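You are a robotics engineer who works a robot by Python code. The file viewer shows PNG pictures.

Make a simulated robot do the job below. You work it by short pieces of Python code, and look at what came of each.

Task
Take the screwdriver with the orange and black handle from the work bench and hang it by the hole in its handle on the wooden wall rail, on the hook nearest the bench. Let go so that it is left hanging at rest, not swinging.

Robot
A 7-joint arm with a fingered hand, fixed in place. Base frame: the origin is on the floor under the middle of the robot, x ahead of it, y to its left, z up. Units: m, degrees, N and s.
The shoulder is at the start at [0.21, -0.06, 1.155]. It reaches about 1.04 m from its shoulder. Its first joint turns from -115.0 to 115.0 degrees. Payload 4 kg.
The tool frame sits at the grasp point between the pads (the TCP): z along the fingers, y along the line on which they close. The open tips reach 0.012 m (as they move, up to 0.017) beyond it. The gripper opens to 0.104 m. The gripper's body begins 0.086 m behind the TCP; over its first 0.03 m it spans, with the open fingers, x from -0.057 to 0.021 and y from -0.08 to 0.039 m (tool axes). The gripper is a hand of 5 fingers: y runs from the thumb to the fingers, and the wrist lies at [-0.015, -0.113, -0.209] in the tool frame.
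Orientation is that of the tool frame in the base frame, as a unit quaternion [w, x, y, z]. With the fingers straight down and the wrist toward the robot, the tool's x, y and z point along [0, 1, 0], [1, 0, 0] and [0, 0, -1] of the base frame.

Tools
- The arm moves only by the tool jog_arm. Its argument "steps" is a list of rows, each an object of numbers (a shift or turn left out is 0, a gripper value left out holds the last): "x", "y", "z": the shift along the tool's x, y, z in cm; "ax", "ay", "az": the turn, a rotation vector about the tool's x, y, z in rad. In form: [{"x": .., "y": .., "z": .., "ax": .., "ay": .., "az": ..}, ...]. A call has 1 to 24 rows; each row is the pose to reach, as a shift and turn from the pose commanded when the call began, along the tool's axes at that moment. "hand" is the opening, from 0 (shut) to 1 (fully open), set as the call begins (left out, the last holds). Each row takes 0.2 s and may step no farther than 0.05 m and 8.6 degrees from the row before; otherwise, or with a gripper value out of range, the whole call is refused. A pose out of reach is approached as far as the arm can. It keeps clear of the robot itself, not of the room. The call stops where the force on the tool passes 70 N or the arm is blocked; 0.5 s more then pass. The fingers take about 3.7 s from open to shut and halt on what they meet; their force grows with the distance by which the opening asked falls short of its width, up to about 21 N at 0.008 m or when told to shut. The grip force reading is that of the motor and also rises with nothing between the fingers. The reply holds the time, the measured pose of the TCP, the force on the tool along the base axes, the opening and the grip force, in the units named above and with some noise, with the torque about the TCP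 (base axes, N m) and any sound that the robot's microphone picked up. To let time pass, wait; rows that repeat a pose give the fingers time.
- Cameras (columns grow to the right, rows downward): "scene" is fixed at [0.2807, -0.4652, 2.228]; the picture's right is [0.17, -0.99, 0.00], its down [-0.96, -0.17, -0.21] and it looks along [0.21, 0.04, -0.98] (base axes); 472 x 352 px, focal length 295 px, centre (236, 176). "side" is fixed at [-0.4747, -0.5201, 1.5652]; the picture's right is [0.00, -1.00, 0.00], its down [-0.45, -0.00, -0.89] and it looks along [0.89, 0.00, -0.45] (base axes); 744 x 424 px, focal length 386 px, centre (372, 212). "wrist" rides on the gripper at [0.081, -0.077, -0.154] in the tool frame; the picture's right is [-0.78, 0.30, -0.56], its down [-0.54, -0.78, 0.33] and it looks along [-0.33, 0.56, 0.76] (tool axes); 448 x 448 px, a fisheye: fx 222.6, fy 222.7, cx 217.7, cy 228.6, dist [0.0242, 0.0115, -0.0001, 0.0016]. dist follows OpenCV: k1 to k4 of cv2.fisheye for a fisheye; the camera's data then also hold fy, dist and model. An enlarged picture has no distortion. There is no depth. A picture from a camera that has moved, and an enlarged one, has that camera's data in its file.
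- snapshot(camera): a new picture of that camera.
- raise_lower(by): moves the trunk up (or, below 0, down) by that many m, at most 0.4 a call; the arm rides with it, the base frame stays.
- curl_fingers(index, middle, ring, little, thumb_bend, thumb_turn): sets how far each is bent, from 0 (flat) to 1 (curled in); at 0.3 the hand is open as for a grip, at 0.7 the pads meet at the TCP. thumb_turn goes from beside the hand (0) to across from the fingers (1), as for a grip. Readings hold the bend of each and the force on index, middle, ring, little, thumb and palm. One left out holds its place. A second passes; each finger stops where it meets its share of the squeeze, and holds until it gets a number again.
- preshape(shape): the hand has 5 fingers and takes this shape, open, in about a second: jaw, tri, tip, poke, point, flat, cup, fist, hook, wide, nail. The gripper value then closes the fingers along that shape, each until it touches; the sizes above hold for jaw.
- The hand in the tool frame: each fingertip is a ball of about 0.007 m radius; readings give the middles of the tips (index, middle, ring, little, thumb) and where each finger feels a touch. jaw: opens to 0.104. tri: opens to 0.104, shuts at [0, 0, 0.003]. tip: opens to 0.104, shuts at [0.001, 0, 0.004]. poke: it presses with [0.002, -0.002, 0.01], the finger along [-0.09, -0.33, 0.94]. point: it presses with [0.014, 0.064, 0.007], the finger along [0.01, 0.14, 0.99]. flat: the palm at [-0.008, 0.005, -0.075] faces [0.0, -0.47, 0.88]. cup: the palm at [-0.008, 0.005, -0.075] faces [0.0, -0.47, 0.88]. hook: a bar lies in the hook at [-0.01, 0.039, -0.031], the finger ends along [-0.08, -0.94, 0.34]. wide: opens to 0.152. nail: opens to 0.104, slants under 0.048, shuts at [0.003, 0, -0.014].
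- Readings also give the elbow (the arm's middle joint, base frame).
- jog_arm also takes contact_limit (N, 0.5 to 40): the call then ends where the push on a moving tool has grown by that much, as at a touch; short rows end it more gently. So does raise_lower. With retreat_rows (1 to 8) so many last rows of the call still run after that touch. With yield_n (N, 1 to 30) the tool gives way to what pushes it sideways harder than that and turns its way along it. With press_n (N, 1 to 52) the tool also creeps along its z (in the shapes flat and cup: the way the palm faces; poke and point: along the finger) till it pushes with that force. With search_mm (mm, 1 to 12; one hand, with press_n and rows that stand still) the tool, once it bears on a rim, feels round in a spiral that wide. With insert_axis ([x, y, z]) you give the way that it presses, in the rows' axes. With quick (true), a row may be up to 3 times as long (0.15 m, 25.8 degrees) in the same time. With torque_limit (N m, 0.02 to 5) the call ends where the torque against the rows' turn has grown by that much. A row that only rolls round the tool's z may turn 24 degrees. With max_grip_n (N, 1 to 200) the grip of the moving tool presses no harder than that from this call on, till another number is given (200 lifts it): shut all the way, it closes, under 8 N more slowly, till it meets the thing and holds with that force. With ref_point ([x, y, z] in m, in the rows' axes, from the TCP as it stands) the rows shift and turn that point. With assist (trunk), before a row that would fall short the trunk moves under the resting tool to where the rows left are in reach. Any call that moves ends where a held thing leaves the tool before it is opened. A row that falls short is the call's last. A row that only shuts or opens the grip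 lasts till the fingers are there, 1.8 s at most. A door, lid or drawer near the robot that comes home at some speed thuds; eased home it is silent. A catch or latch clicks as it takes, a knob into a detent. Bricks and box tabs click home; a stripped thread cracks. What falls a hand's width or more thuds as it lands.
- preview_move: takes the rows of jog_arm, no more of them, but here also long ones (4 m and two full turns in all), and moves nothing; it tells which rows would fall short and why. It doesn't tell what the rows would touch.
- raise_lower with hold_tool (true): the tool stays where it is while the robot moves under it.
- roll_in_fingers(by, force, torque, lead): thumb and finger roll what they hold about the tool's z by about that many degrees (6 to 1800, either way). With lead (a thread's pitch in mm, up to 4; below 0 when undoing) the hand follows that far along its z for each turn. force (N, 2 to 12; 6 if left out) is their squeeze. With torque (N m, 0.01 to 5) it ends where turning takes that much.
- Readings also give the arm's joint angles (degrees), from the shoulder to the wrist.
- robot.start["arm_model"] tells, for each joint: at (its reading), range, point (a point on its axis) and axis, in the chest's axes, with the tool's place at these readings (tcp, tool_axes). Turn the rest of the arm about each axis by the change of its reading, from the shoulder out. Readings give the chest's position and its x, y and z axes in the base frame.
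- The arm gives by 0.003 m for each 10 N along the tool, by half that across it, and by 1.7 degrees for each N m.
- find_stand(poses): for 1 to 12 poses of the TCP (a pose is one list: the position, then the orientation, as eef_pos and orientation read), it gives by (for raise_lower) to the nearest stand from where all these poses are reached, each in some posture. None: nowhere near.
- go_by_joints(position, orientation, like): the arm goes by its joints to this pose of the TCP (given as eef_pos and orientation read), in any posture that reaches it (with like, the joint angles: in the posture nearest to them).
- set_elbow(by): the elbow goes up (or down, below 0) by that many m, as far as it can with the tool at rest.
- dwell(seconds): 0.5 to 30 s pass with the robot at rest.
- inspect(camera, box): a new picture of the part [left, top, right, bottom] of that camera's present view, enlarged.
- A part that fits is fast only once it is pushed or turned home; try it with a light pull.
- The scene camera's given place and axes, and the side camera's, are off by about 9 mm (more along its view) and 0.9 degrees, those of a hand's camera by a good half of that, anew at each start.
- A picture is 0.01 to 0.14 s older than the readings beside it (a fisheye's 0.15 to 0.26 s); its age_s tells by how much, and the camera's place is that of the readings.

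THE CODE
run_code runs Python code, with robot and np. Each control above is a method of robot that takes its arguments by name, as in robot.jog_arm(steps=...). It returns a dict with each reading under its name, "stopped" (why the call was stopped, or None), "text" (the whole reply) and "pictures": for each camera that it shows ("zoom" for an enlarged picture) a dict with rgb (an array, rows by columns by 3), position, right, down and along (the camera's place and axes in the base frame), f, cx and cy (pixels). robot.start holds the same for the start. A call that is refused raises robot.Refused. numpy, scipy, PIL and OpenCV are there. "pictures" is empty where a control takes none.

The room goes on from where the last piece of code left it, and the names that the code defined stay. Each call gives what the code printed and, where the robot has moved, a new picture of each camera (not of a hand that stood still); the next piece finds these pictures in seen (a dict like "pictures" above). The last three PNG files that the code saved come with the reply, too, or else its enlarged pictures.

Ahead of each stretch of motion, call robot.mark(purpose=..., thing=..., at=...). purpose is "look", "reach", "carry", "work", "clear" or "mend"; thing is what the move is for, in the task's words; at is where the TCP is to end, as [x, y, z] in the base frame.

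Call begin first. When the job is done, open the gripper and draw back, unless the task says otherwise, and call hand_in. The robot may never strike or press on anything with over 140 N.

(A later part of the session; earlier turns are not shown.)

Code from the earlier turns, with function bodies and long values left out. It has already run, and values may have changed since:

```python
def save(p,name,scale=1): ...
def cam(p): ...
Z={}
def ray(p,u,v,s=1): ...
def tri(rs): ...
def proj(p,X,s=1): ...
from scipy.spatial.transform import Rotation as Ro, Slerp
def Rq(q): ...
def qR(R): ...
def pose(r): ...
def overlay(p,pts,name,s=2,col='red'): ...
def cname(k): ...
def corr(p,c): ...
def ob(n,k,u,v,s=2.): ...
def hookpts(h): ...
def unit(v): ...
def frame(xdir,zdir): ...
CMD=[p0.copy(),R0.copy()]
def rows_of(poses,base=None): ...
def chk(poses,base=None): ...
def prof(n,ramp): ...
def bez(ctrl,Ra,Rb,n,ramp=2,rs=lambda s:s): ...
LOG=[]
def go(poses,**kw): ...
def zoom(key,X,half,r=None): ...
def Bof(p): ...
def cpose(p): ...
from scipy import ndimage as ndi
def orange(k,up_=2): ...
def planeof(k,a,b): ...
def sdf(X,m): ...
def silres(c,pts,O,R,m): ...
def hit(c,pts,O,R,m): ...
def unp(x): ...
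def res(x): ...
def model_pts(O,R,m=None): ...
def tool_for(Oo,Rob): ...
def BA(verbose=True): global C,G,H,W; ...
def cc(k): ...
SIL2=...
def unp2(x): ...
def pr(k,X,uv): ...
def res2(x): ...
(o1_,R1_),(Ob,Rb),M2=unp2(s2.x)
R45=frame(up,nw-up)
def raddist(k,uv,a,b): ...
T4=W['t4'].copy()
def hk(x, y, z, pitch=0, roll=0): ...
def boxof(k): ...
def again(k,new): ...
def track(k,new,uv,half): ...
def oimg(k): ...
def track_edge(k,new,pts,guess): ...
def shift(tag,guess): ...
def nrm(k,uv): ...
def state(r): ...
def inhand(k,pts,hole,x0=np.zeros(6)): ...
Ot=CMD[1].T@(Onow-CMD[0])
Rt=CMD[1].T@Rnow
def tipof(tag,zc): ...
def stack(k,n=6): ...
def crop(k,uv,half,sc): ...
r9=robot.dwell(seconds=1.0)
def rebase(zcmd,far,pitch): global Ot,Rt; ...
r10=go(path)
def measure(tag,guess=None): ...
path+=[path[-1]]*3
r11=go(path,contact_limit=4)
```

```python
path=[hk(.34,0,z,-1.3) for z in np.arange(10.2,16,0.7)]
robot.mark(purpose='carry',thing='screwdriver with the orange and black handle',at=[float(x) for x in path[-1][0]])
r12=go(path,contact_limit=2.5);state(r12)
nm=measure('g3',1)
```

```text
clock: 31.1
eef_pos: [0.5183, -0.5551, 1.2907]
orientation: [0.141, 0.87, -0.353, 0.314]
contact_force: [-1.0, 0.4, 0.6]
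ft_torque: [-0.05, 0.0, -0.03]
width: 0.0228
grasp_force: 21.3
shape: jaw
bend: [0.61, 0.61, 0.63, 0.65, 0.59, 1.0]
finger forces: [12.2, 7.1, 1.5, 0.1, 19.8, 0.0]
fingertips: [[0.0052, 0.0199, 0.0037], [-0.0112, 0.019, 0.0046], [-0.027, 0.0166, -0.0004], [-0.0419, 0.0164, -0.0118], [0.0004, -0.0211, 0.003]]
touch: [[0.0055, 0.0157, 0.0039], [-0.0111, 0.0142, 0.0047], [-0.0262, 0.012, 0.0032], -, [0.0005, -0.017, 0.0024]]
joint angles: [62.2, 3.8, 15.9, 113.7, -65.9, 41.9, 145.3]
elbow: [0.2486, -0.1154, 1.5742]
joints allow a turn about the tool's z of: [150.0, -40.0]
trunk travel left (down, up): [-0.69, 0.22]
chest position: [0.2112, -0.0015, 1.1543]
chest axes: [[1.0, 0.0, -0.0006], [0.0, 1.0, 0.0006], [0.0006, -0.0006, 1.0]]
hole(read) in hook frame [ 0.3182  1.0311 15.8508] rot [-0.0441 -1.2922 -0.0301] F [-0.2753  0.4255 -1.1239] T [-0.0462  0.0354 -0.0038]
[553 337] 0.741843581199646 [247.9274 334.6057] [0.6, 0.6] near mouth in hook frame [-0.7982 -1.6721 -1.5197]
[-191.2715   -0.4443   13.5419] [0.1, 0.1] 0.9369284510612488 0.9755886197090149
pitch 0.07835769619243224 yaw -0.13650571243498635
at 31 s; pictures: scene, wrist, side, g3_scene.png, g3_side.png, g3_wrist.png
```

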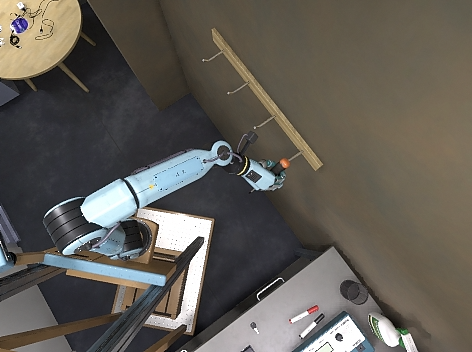

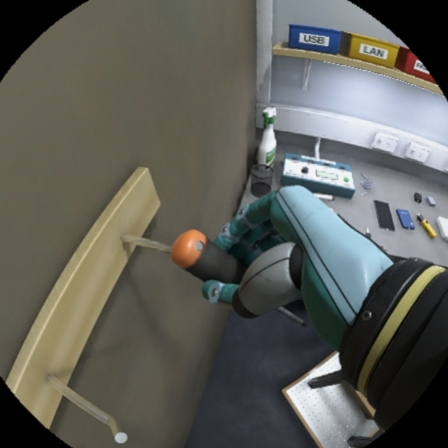

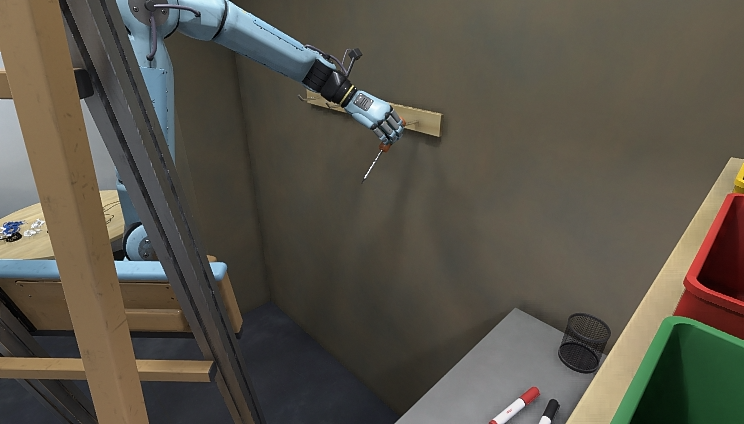

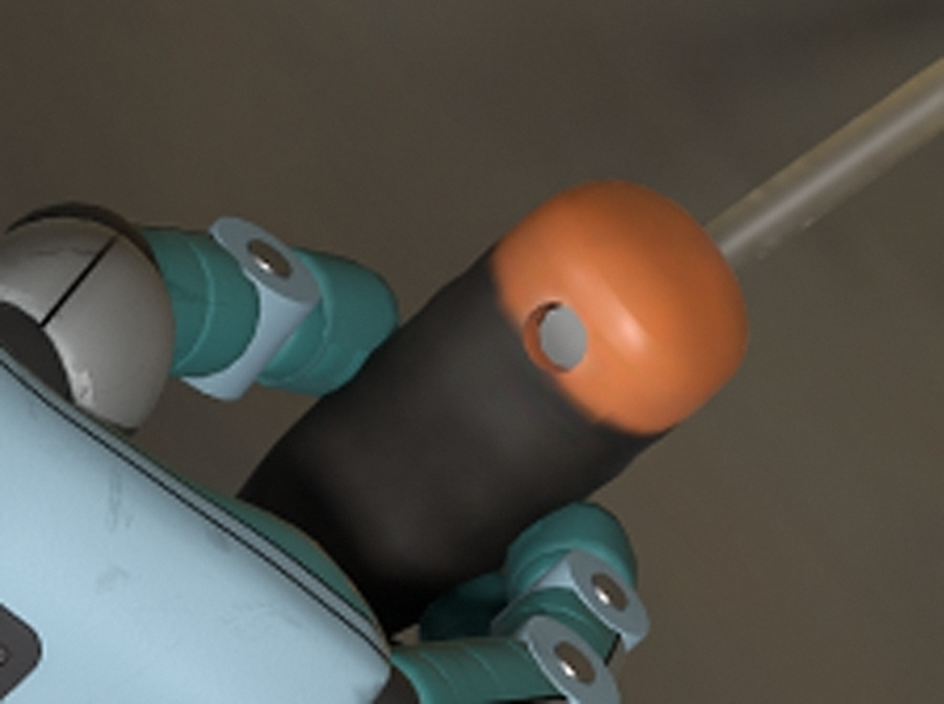

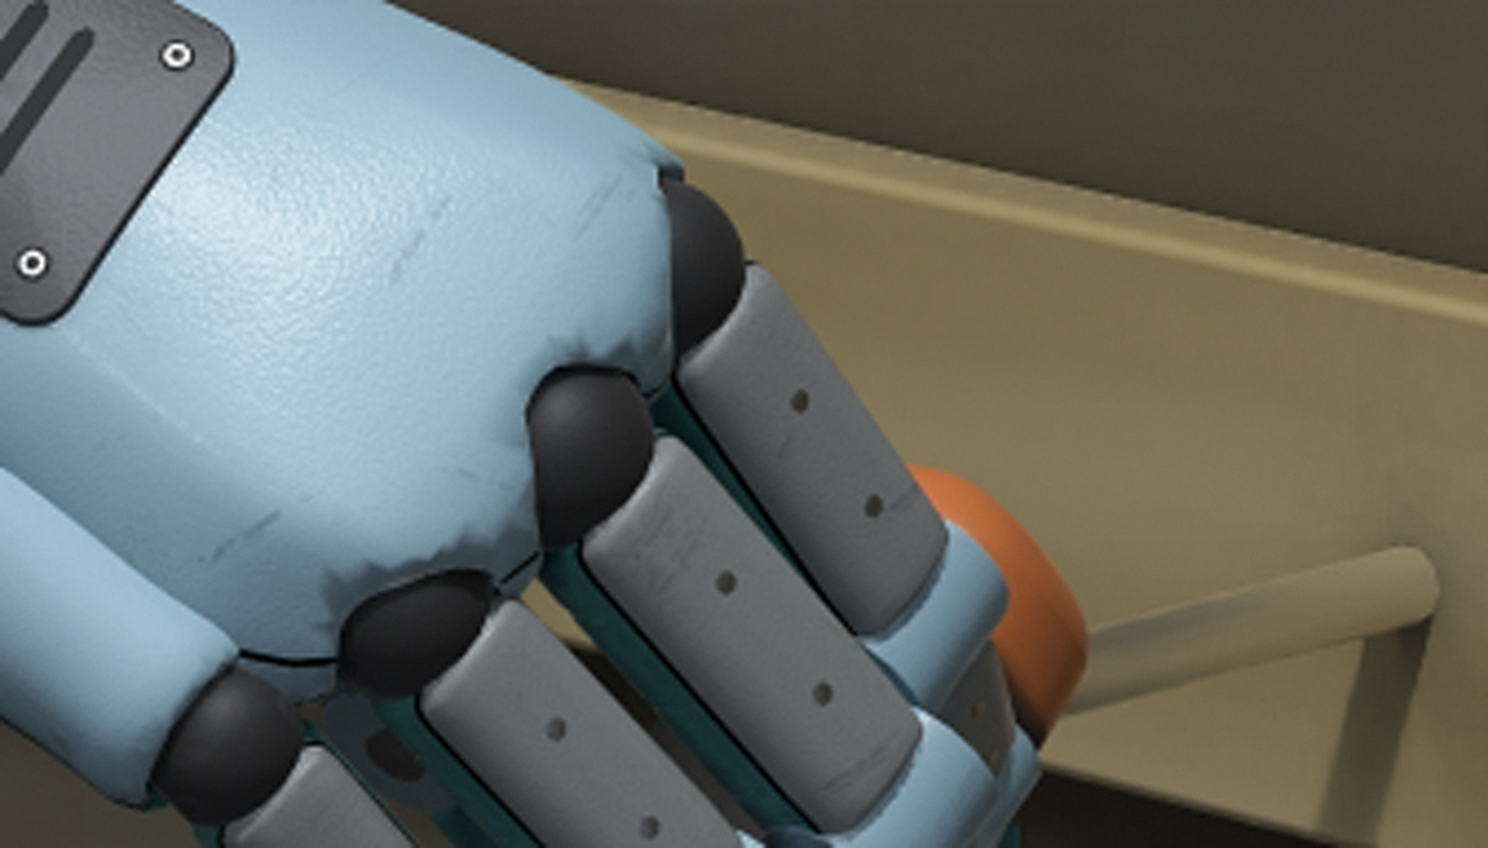

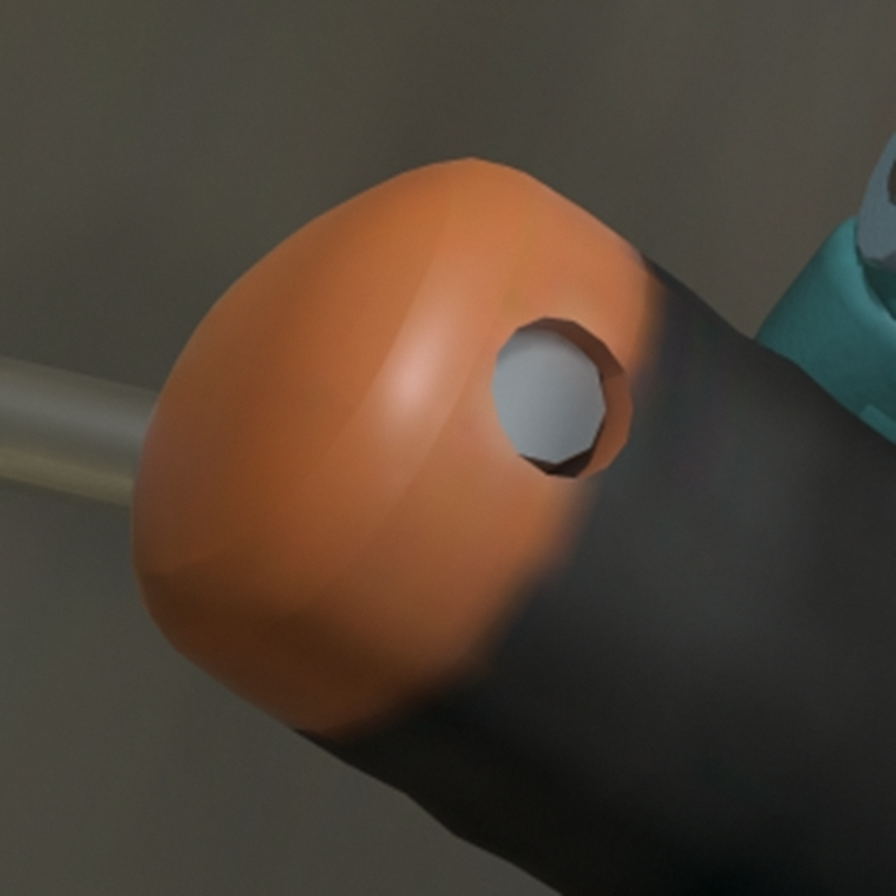

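```python
rebase(None,[0,-0.4,28.3],0)
path=[hk(0,0,z,0) for z in np.arange(14.1,20.6,0.8)];path+=[path[-1]]*3
robot.mark(purpose='carry',thing='screwdriver with the orange and black handle',at=[float(x) for x in path[-1][0]])
r13=go(path,contact_limit=2.5);state(r13)
nm=measure('g4',1)
```

```text
clock: 32.6
eef_pos: [0.5181, -0.555, 1.2898]
orientation: [0.14, 0.87, -0.352, 0.315]
contact_force: [-0.3, 1.0, 1.6]
ft_torque: [-0.05, -0.03, 0.0]
width: 0.0228
grasp_force: 20.5
shape: jaw
bend: [0.61, 0.61, 0.63, 0.65, 0.59, 1.0]
finger forces: [11.7, 7.0, 1.5, 0.1, 20.2, 0.0]
fingertips: [[0.005, 0.0189, 0.0041], [-0.0112, 0.019, 0.0046], [-0.027, 0.0166, -0.0004], [-0.0419, 0.0164, -0.0118], [0.0004, -0.0211, 0.003]]
touch: [[0.0049, 0.0152, 0.0039], [-0.0112, 0.0146, 0.0044], [-0.0261, 0.0111, 0.0026], -, [0.0, -0.0166, 0.0033]]
joint angles: [62.2, 3.8, 15.7, 113.7, -66.0, 41.7, 145.3]
elbow: [0.2482, -0.1139, 1.577]
joints allow a turn about the tool's z of: [150.0, -40.0]
trunk travel left (down, up): [-0.69, 0.22]
chest position: [0.2113, -0.0015, 1.1543]
chest axes: [[1.0, 0.0, -0.0006], [0.0, 1.0, 0.0006], [0.0006, -0.0006, 1.0]]
stopped in row 5: the force on the tool changed by as much as was asked; the commanded pose now lies on the row's line, as far along as the tool got
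hole(read) in hook frame [-0.8028  0.666  13.7968] rot [ 0.1374  0.079  -0.0643] F [ 0.4809 -0.4938 -1.7818] T [-0.0099  0.0566 -0.0099]
[553 342] 0.7427032589912415 [249.7979 337.6479] [0.5, 0.5] near mouth in hook frame [-1.1374 -1.1526 -1.6436]
[-191.4347    1.4661   16.5057] [0.2, 0.2] 0.9571753740310669 0.9864965677261353
pitch 1.0023392475992379 yaw -0.7081376245946749
at 33 s; pictures: scene, wrist, side, g4_scene.png, g4_side.png, g4_wrist.png
```

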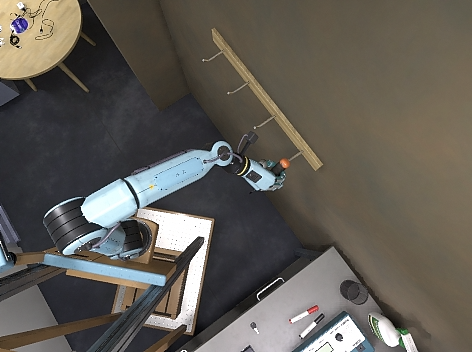

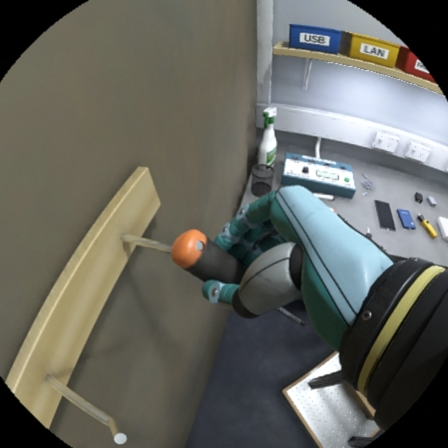

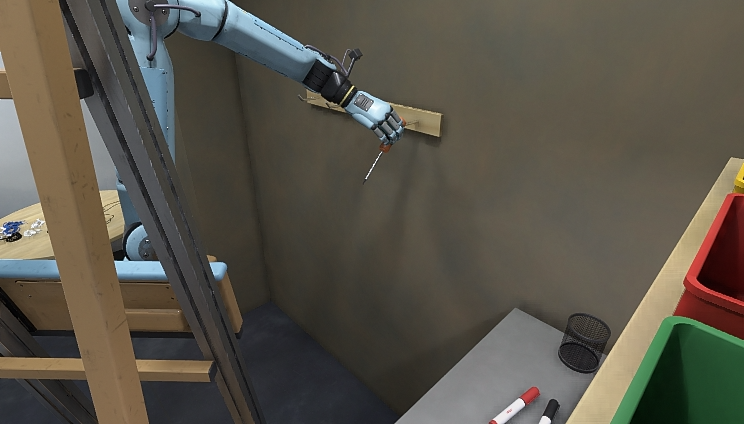

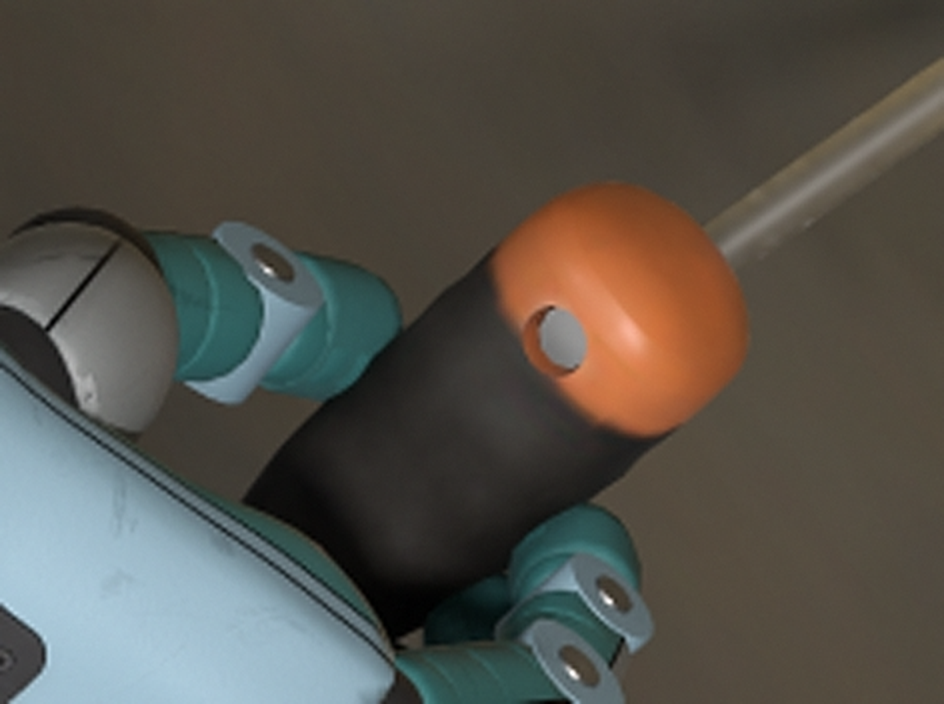

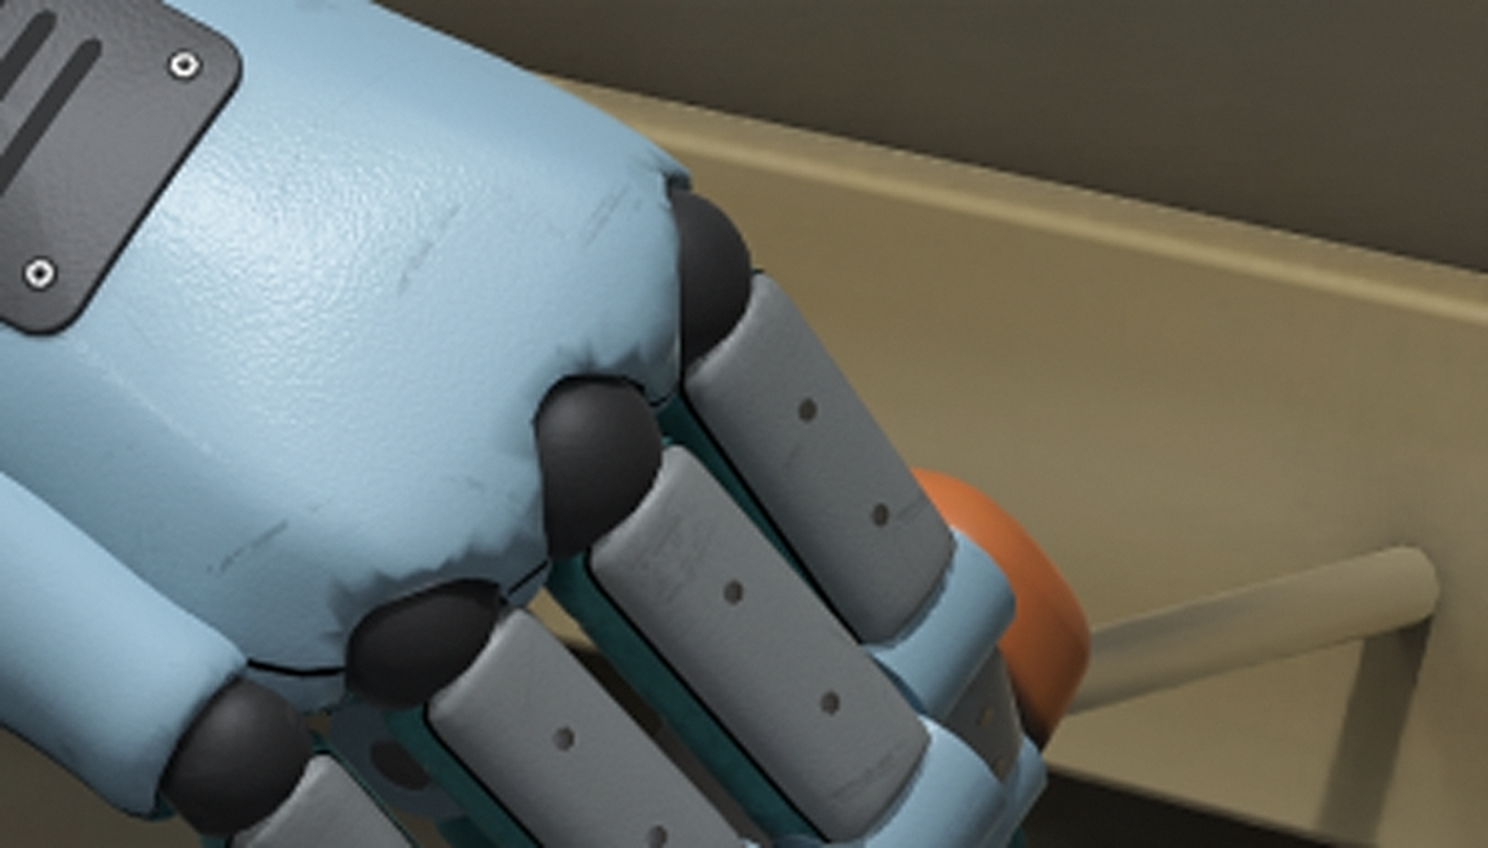

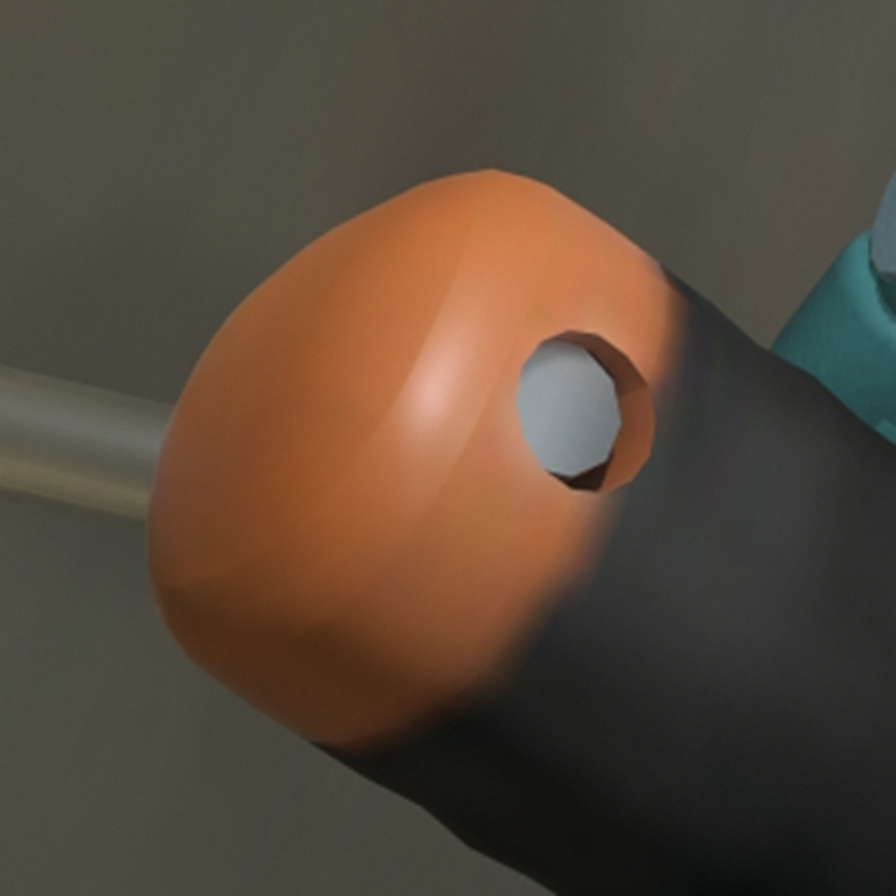

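```python
rebase(14.7,[15*np.sin(np.radians(1))-0.3,0.1,28.2],1.0)
path=[hk(0,0,13.0+0.08*(a-1),a) for a in np.linspace(2.25,11,8)];path+=[path[-1]]*3
robot.mark(purpose='carry',thing='screwdriver with the orange and black handle',at=[float(x) for x in path[-1][0]])
r14=go(path,contact_limit=4);state(r14)
def views(tag,X=None):
    X=T4+R45@[0,-.001,.012] if X is None else X
    Z[tag+'_side']=robot.inspect(camera='side',box=[350,105,450,205])['pictures']['zoom'];save(Z[tag+'_side'],tag+'_side.png',2)
    zoom(tag+'_scene',X,16);zoom(tag+'_wrist',X,32)
views('h1')
Oe=CMD[0]+CMD[1]@Ot;Re=CMD[1]@Rt
overlay(cc('h1_side'),[Oe+Re@[s_,0,0] for s_ in [-.1904,-.15,-.09]],'h1_side.png')
```

```text
clock: 34.0
eef_pos: [0.5181, -0.5552, 1.2898]
orientation: [0.151, 0.863, -0.349, 0.334]
contact_force: [-1.2, 0.8, 1.2]
ft_torque: [0.04, -0.03, -0.01]
width: 0.0228
grasp_force: 21.3
shape: jaw
bend: [0.61, 0.61, 0.63, 0.65, 0.59, 1.0]
finger forces: [11.7, 7.4, 1.8, 0.0, 20.0, 0.0]
fingertips: [[0.005, 0.0189, 0.0041], [-0.0112, 0.019, 0.0046], [-0.0281, 0.0176, 0.0008], [-0.0419, 0.0164, -0.0118], [-0.0014, -0.0216, 0.003]]
touch: [[0.0047, 0.0146, 0.0043], [-0.0113, 0.015, 0.0037], [-0.0265, 0.0115, 0.0016], -, [-0.001, -0.0166, 0.0037]]
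joint angles: [61.8, 3.3, 15.3, 115.5, -70.4, 40.1, 151.0]
elbow: [0.25, -0.1115, 1.5774]
joints allow a turn about the tool's z of: [150.0, -30.0]
trunk travel left (down, up): [-0.69, 0.22]
chest position: [0.2112, -0.0014, 1.1543]
chest axes: [[1.0, 0.0, -0.0006], [0.0, 1.0, 0.0006], [0.0006, -0.0006, 1.0]]
stopped in row 4: the force on the tool changed by as much as was asked; the commanded pose now lies on the row's line, as far along as the tool got
hole(read) in hook frame [-0.8823  0.8356 10.9352] rot [-0.1273  3.7221 -0.2272] F [-0.1512  0.2847 -1.8483] T [ 0.0279 -0.0071  0.0421]
at 34 s; pictures: scene, wrist, side, h1_scene.png, h1_wrist.png, h1_side.png
```

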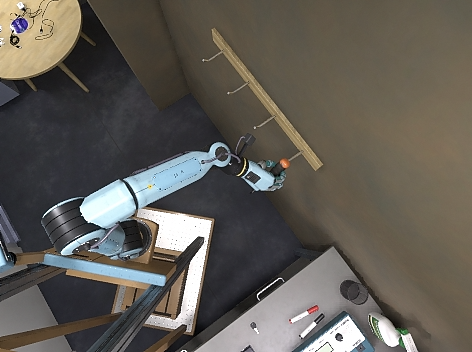

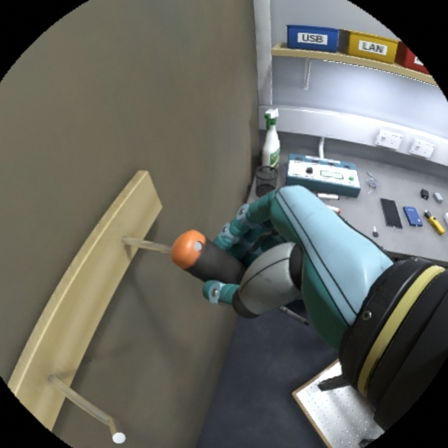

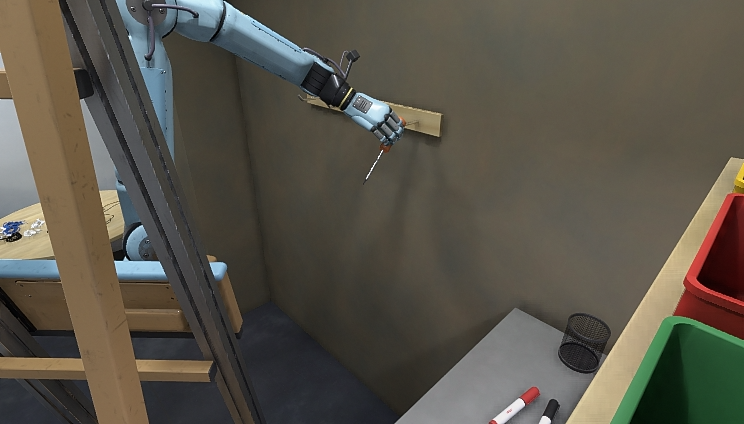

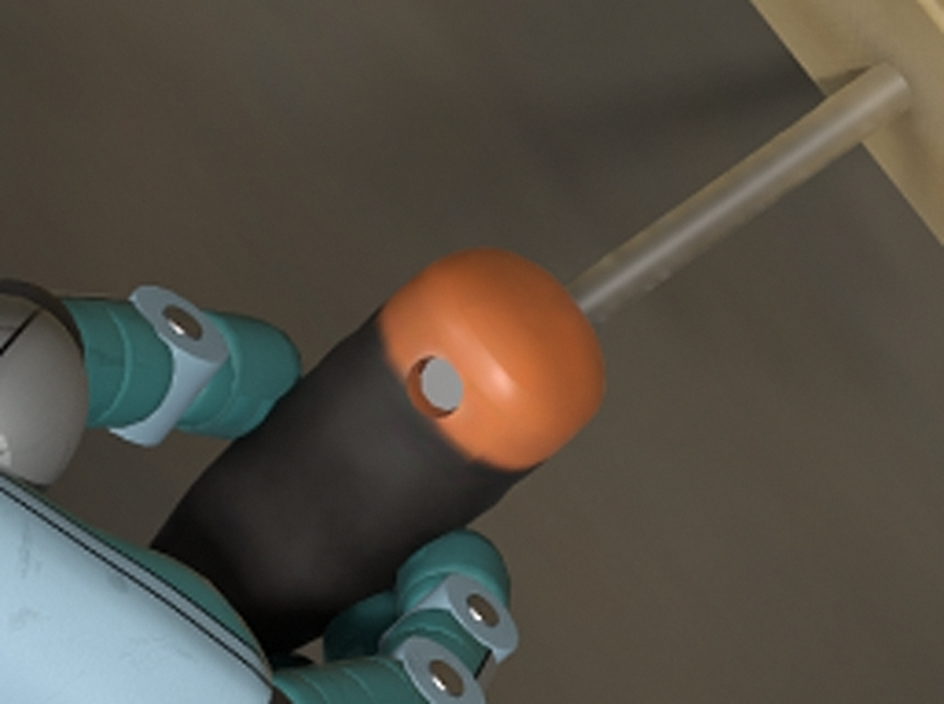

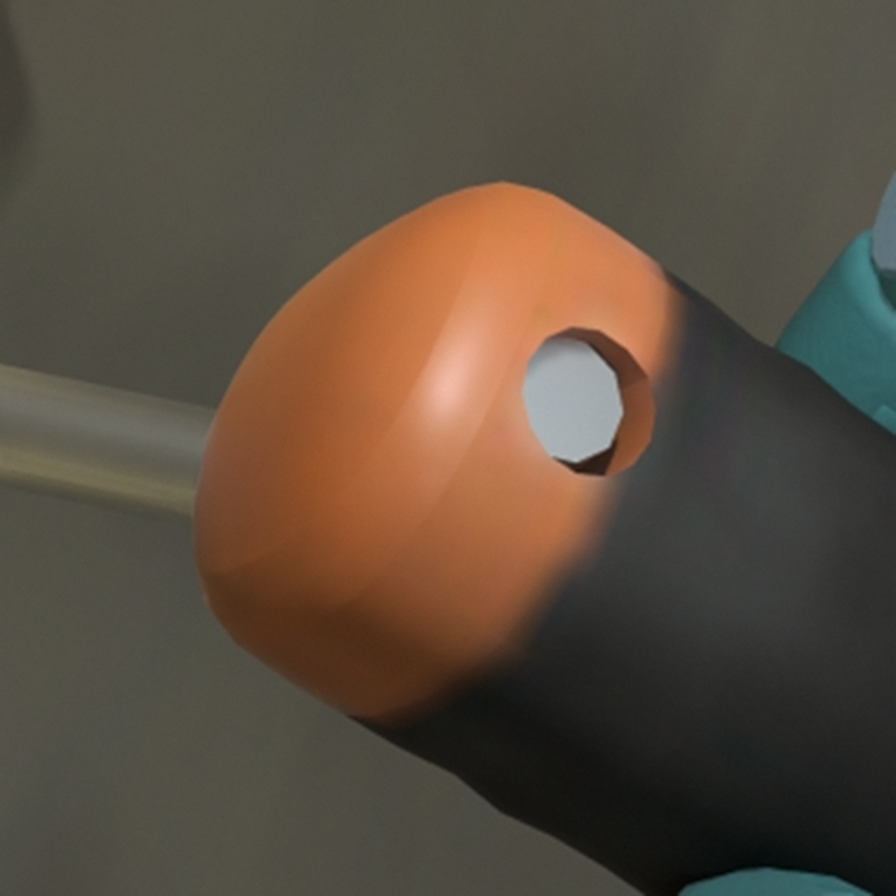

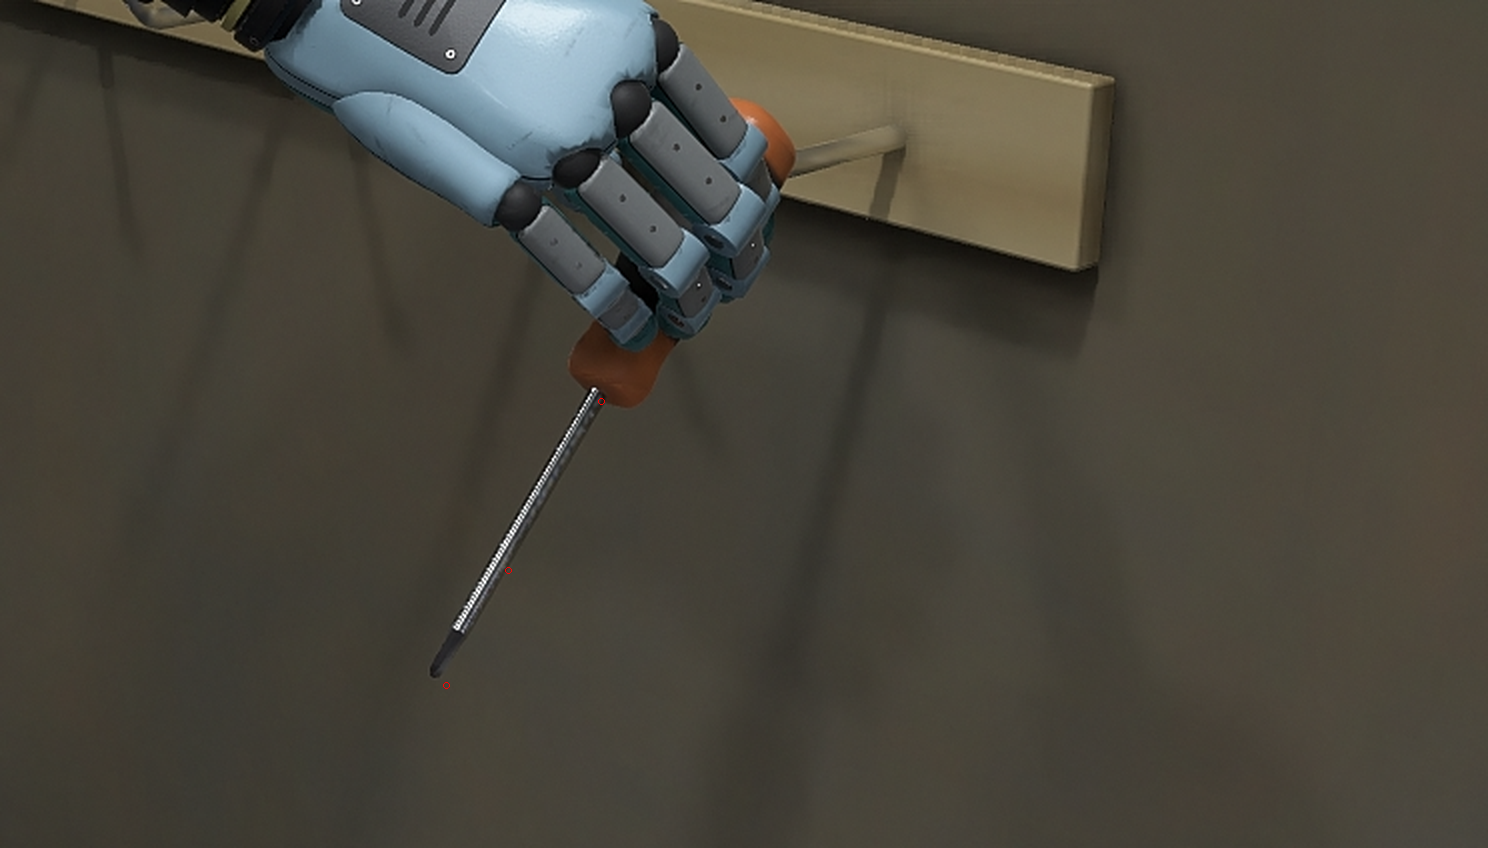

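```python
nm=measure('h2',1)
```

```text
[553 343] 0.7010703086853027 [250.3349 338.1887] [0.5, 0.5] near mouth in hook frame [-1.1977 -1.0421 -1.6701]
[-191.5501    2.046    17.4215] [0.1, 0.1] 0.9530078768730164 0.984467089176178
pitch 1.2834494267963104 yaw -0.8811343182726437
at 34 s; pictures: h2_scene.png, h2_side.png, h2_wrist.png
```

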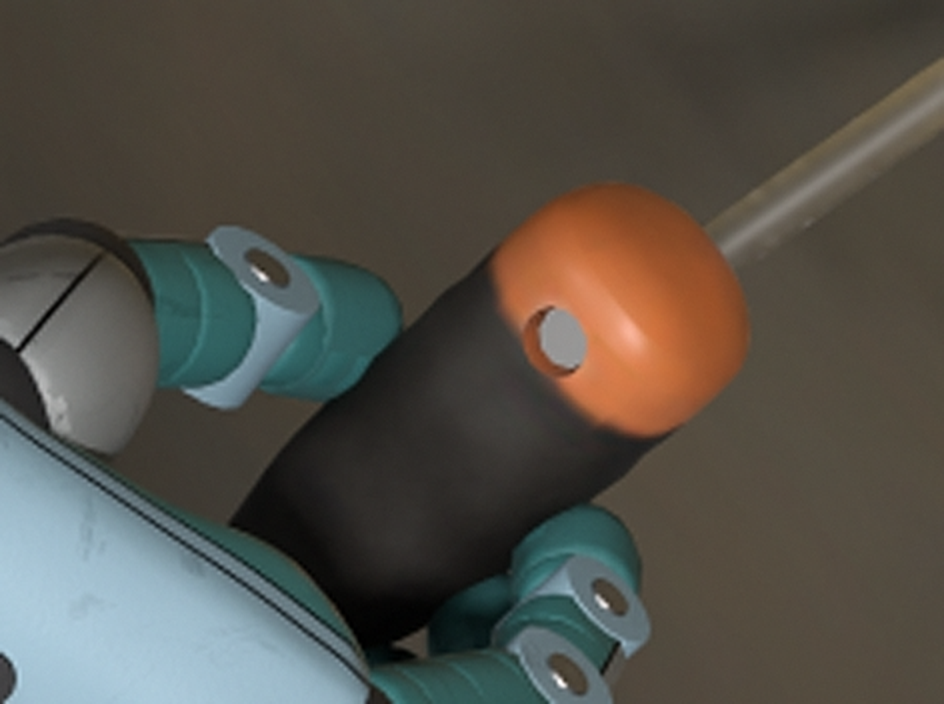

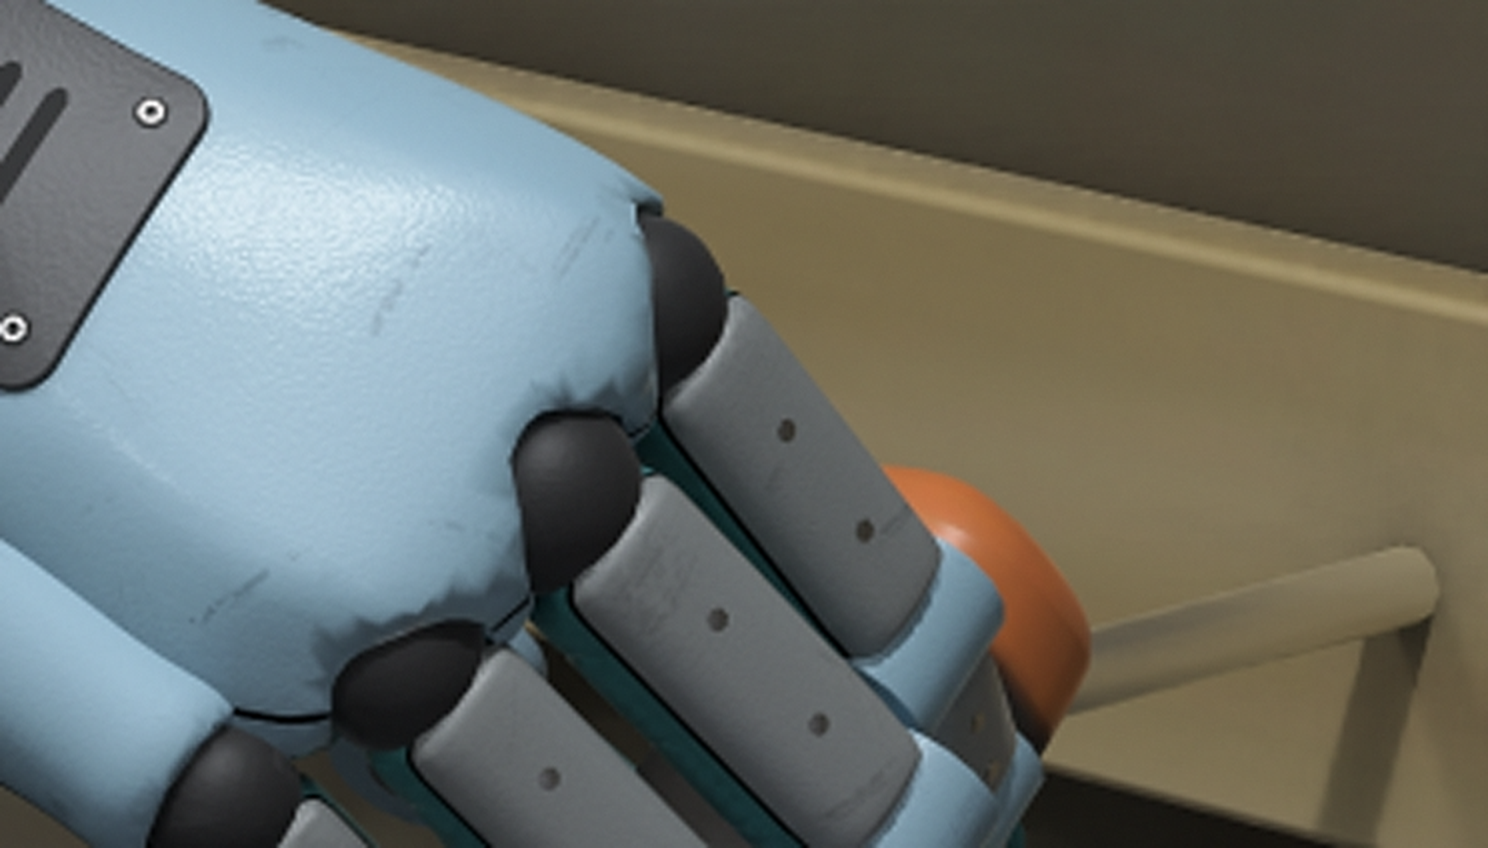

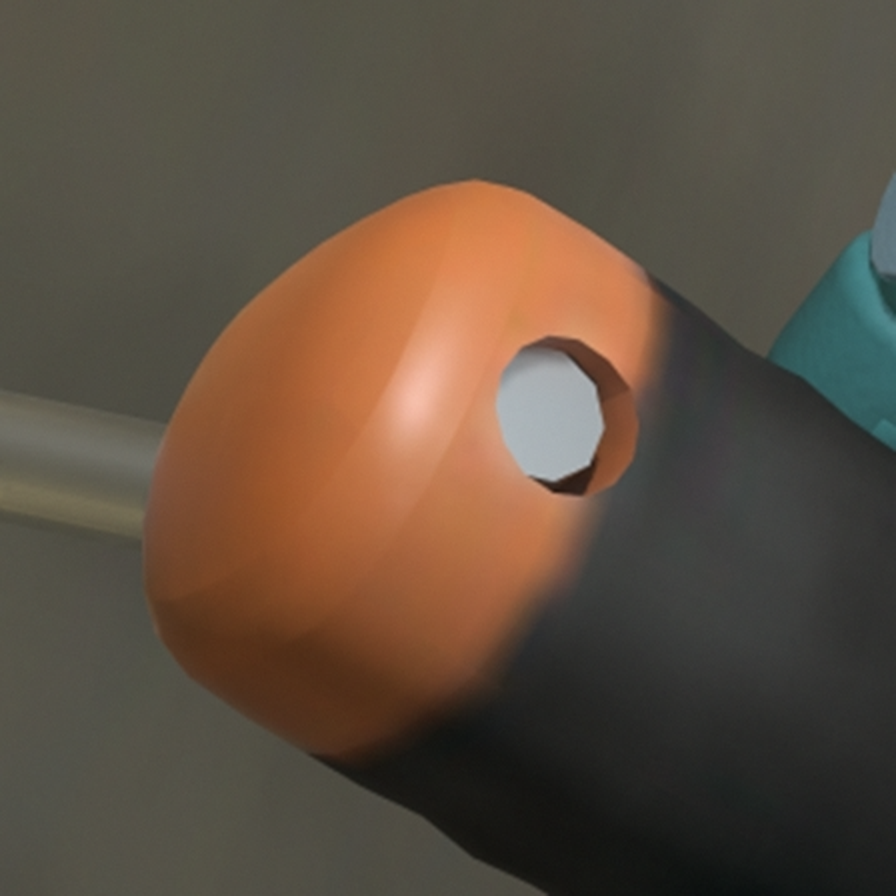

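```python
CMD[:]=hk(0,0,13.25,4.0)
path=[hk(0,0,12.9,3.0),hk(0,0,12.6,2.2)];path+=[path[-1]]*4
robot.mark(purpose='clear',thing='screwdriver with the orange and black handle',at=[float(x) for x in path[-1][0]])
r15=go(path,hand=0.6);state(r15)
views('i1')
```

```text
clock: 35.7
eef_pos: [0.519, -0.5552, 1.2904]
orientation: [0.146, 0.866, -0.35, 0.326]
contact_force: [-0.1, -0.4, -0.6]
mean force: [-0.25, 0.05, -0.07]
ft_torque: [0.04, 0.03, 0.02]
width: 0.0618
grasp_force: 0.1
shape: jaw
bend: [0.46, 0.46, 0.46, 0.47, 0.48, 0.99]
finger forces: [0.0, 0.1, 0.1, 0.1, 0.0, 0.0]
fingertips: [[0.0062, 0.039, 0.004], [-0.0111, 0.0393, 0.0041], [-0.0278, 0.0394, -0.0005], [-0.0425, 0.0386, -0.0121], [-0.0006, -0.0389, 0.003]]
joint angles: [61.9, 3.4, 15.3, 114.7, -68.2, 40.7, 148.3]
elbow: [0.25, -0.1115, 1.5774]
joints allow a turn about the tool's z of: [150.0, -40.0]
trunk travel left (down, up): [-0.69, 0.22]
chest position: [0.2113, -0.0015, 1.1543]
chest axes: [[1.0, 0.0, -0.0006], [0.0, 1.0, 0.0006], [0.0006, -0.0006, 1.0]]
hole(read) in hook frame [-0.0525  0.2225 11.5847] rot [ 0.0323  2.5961 -0.1687] F [-0.1994  0.1417 -0.1004] T [ 0.0191 -0.0495 -0.0092]
at 36 s; pictures: scene, wrist, side, i1_side.png, i1_scene.png, i1_wrist.png
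```

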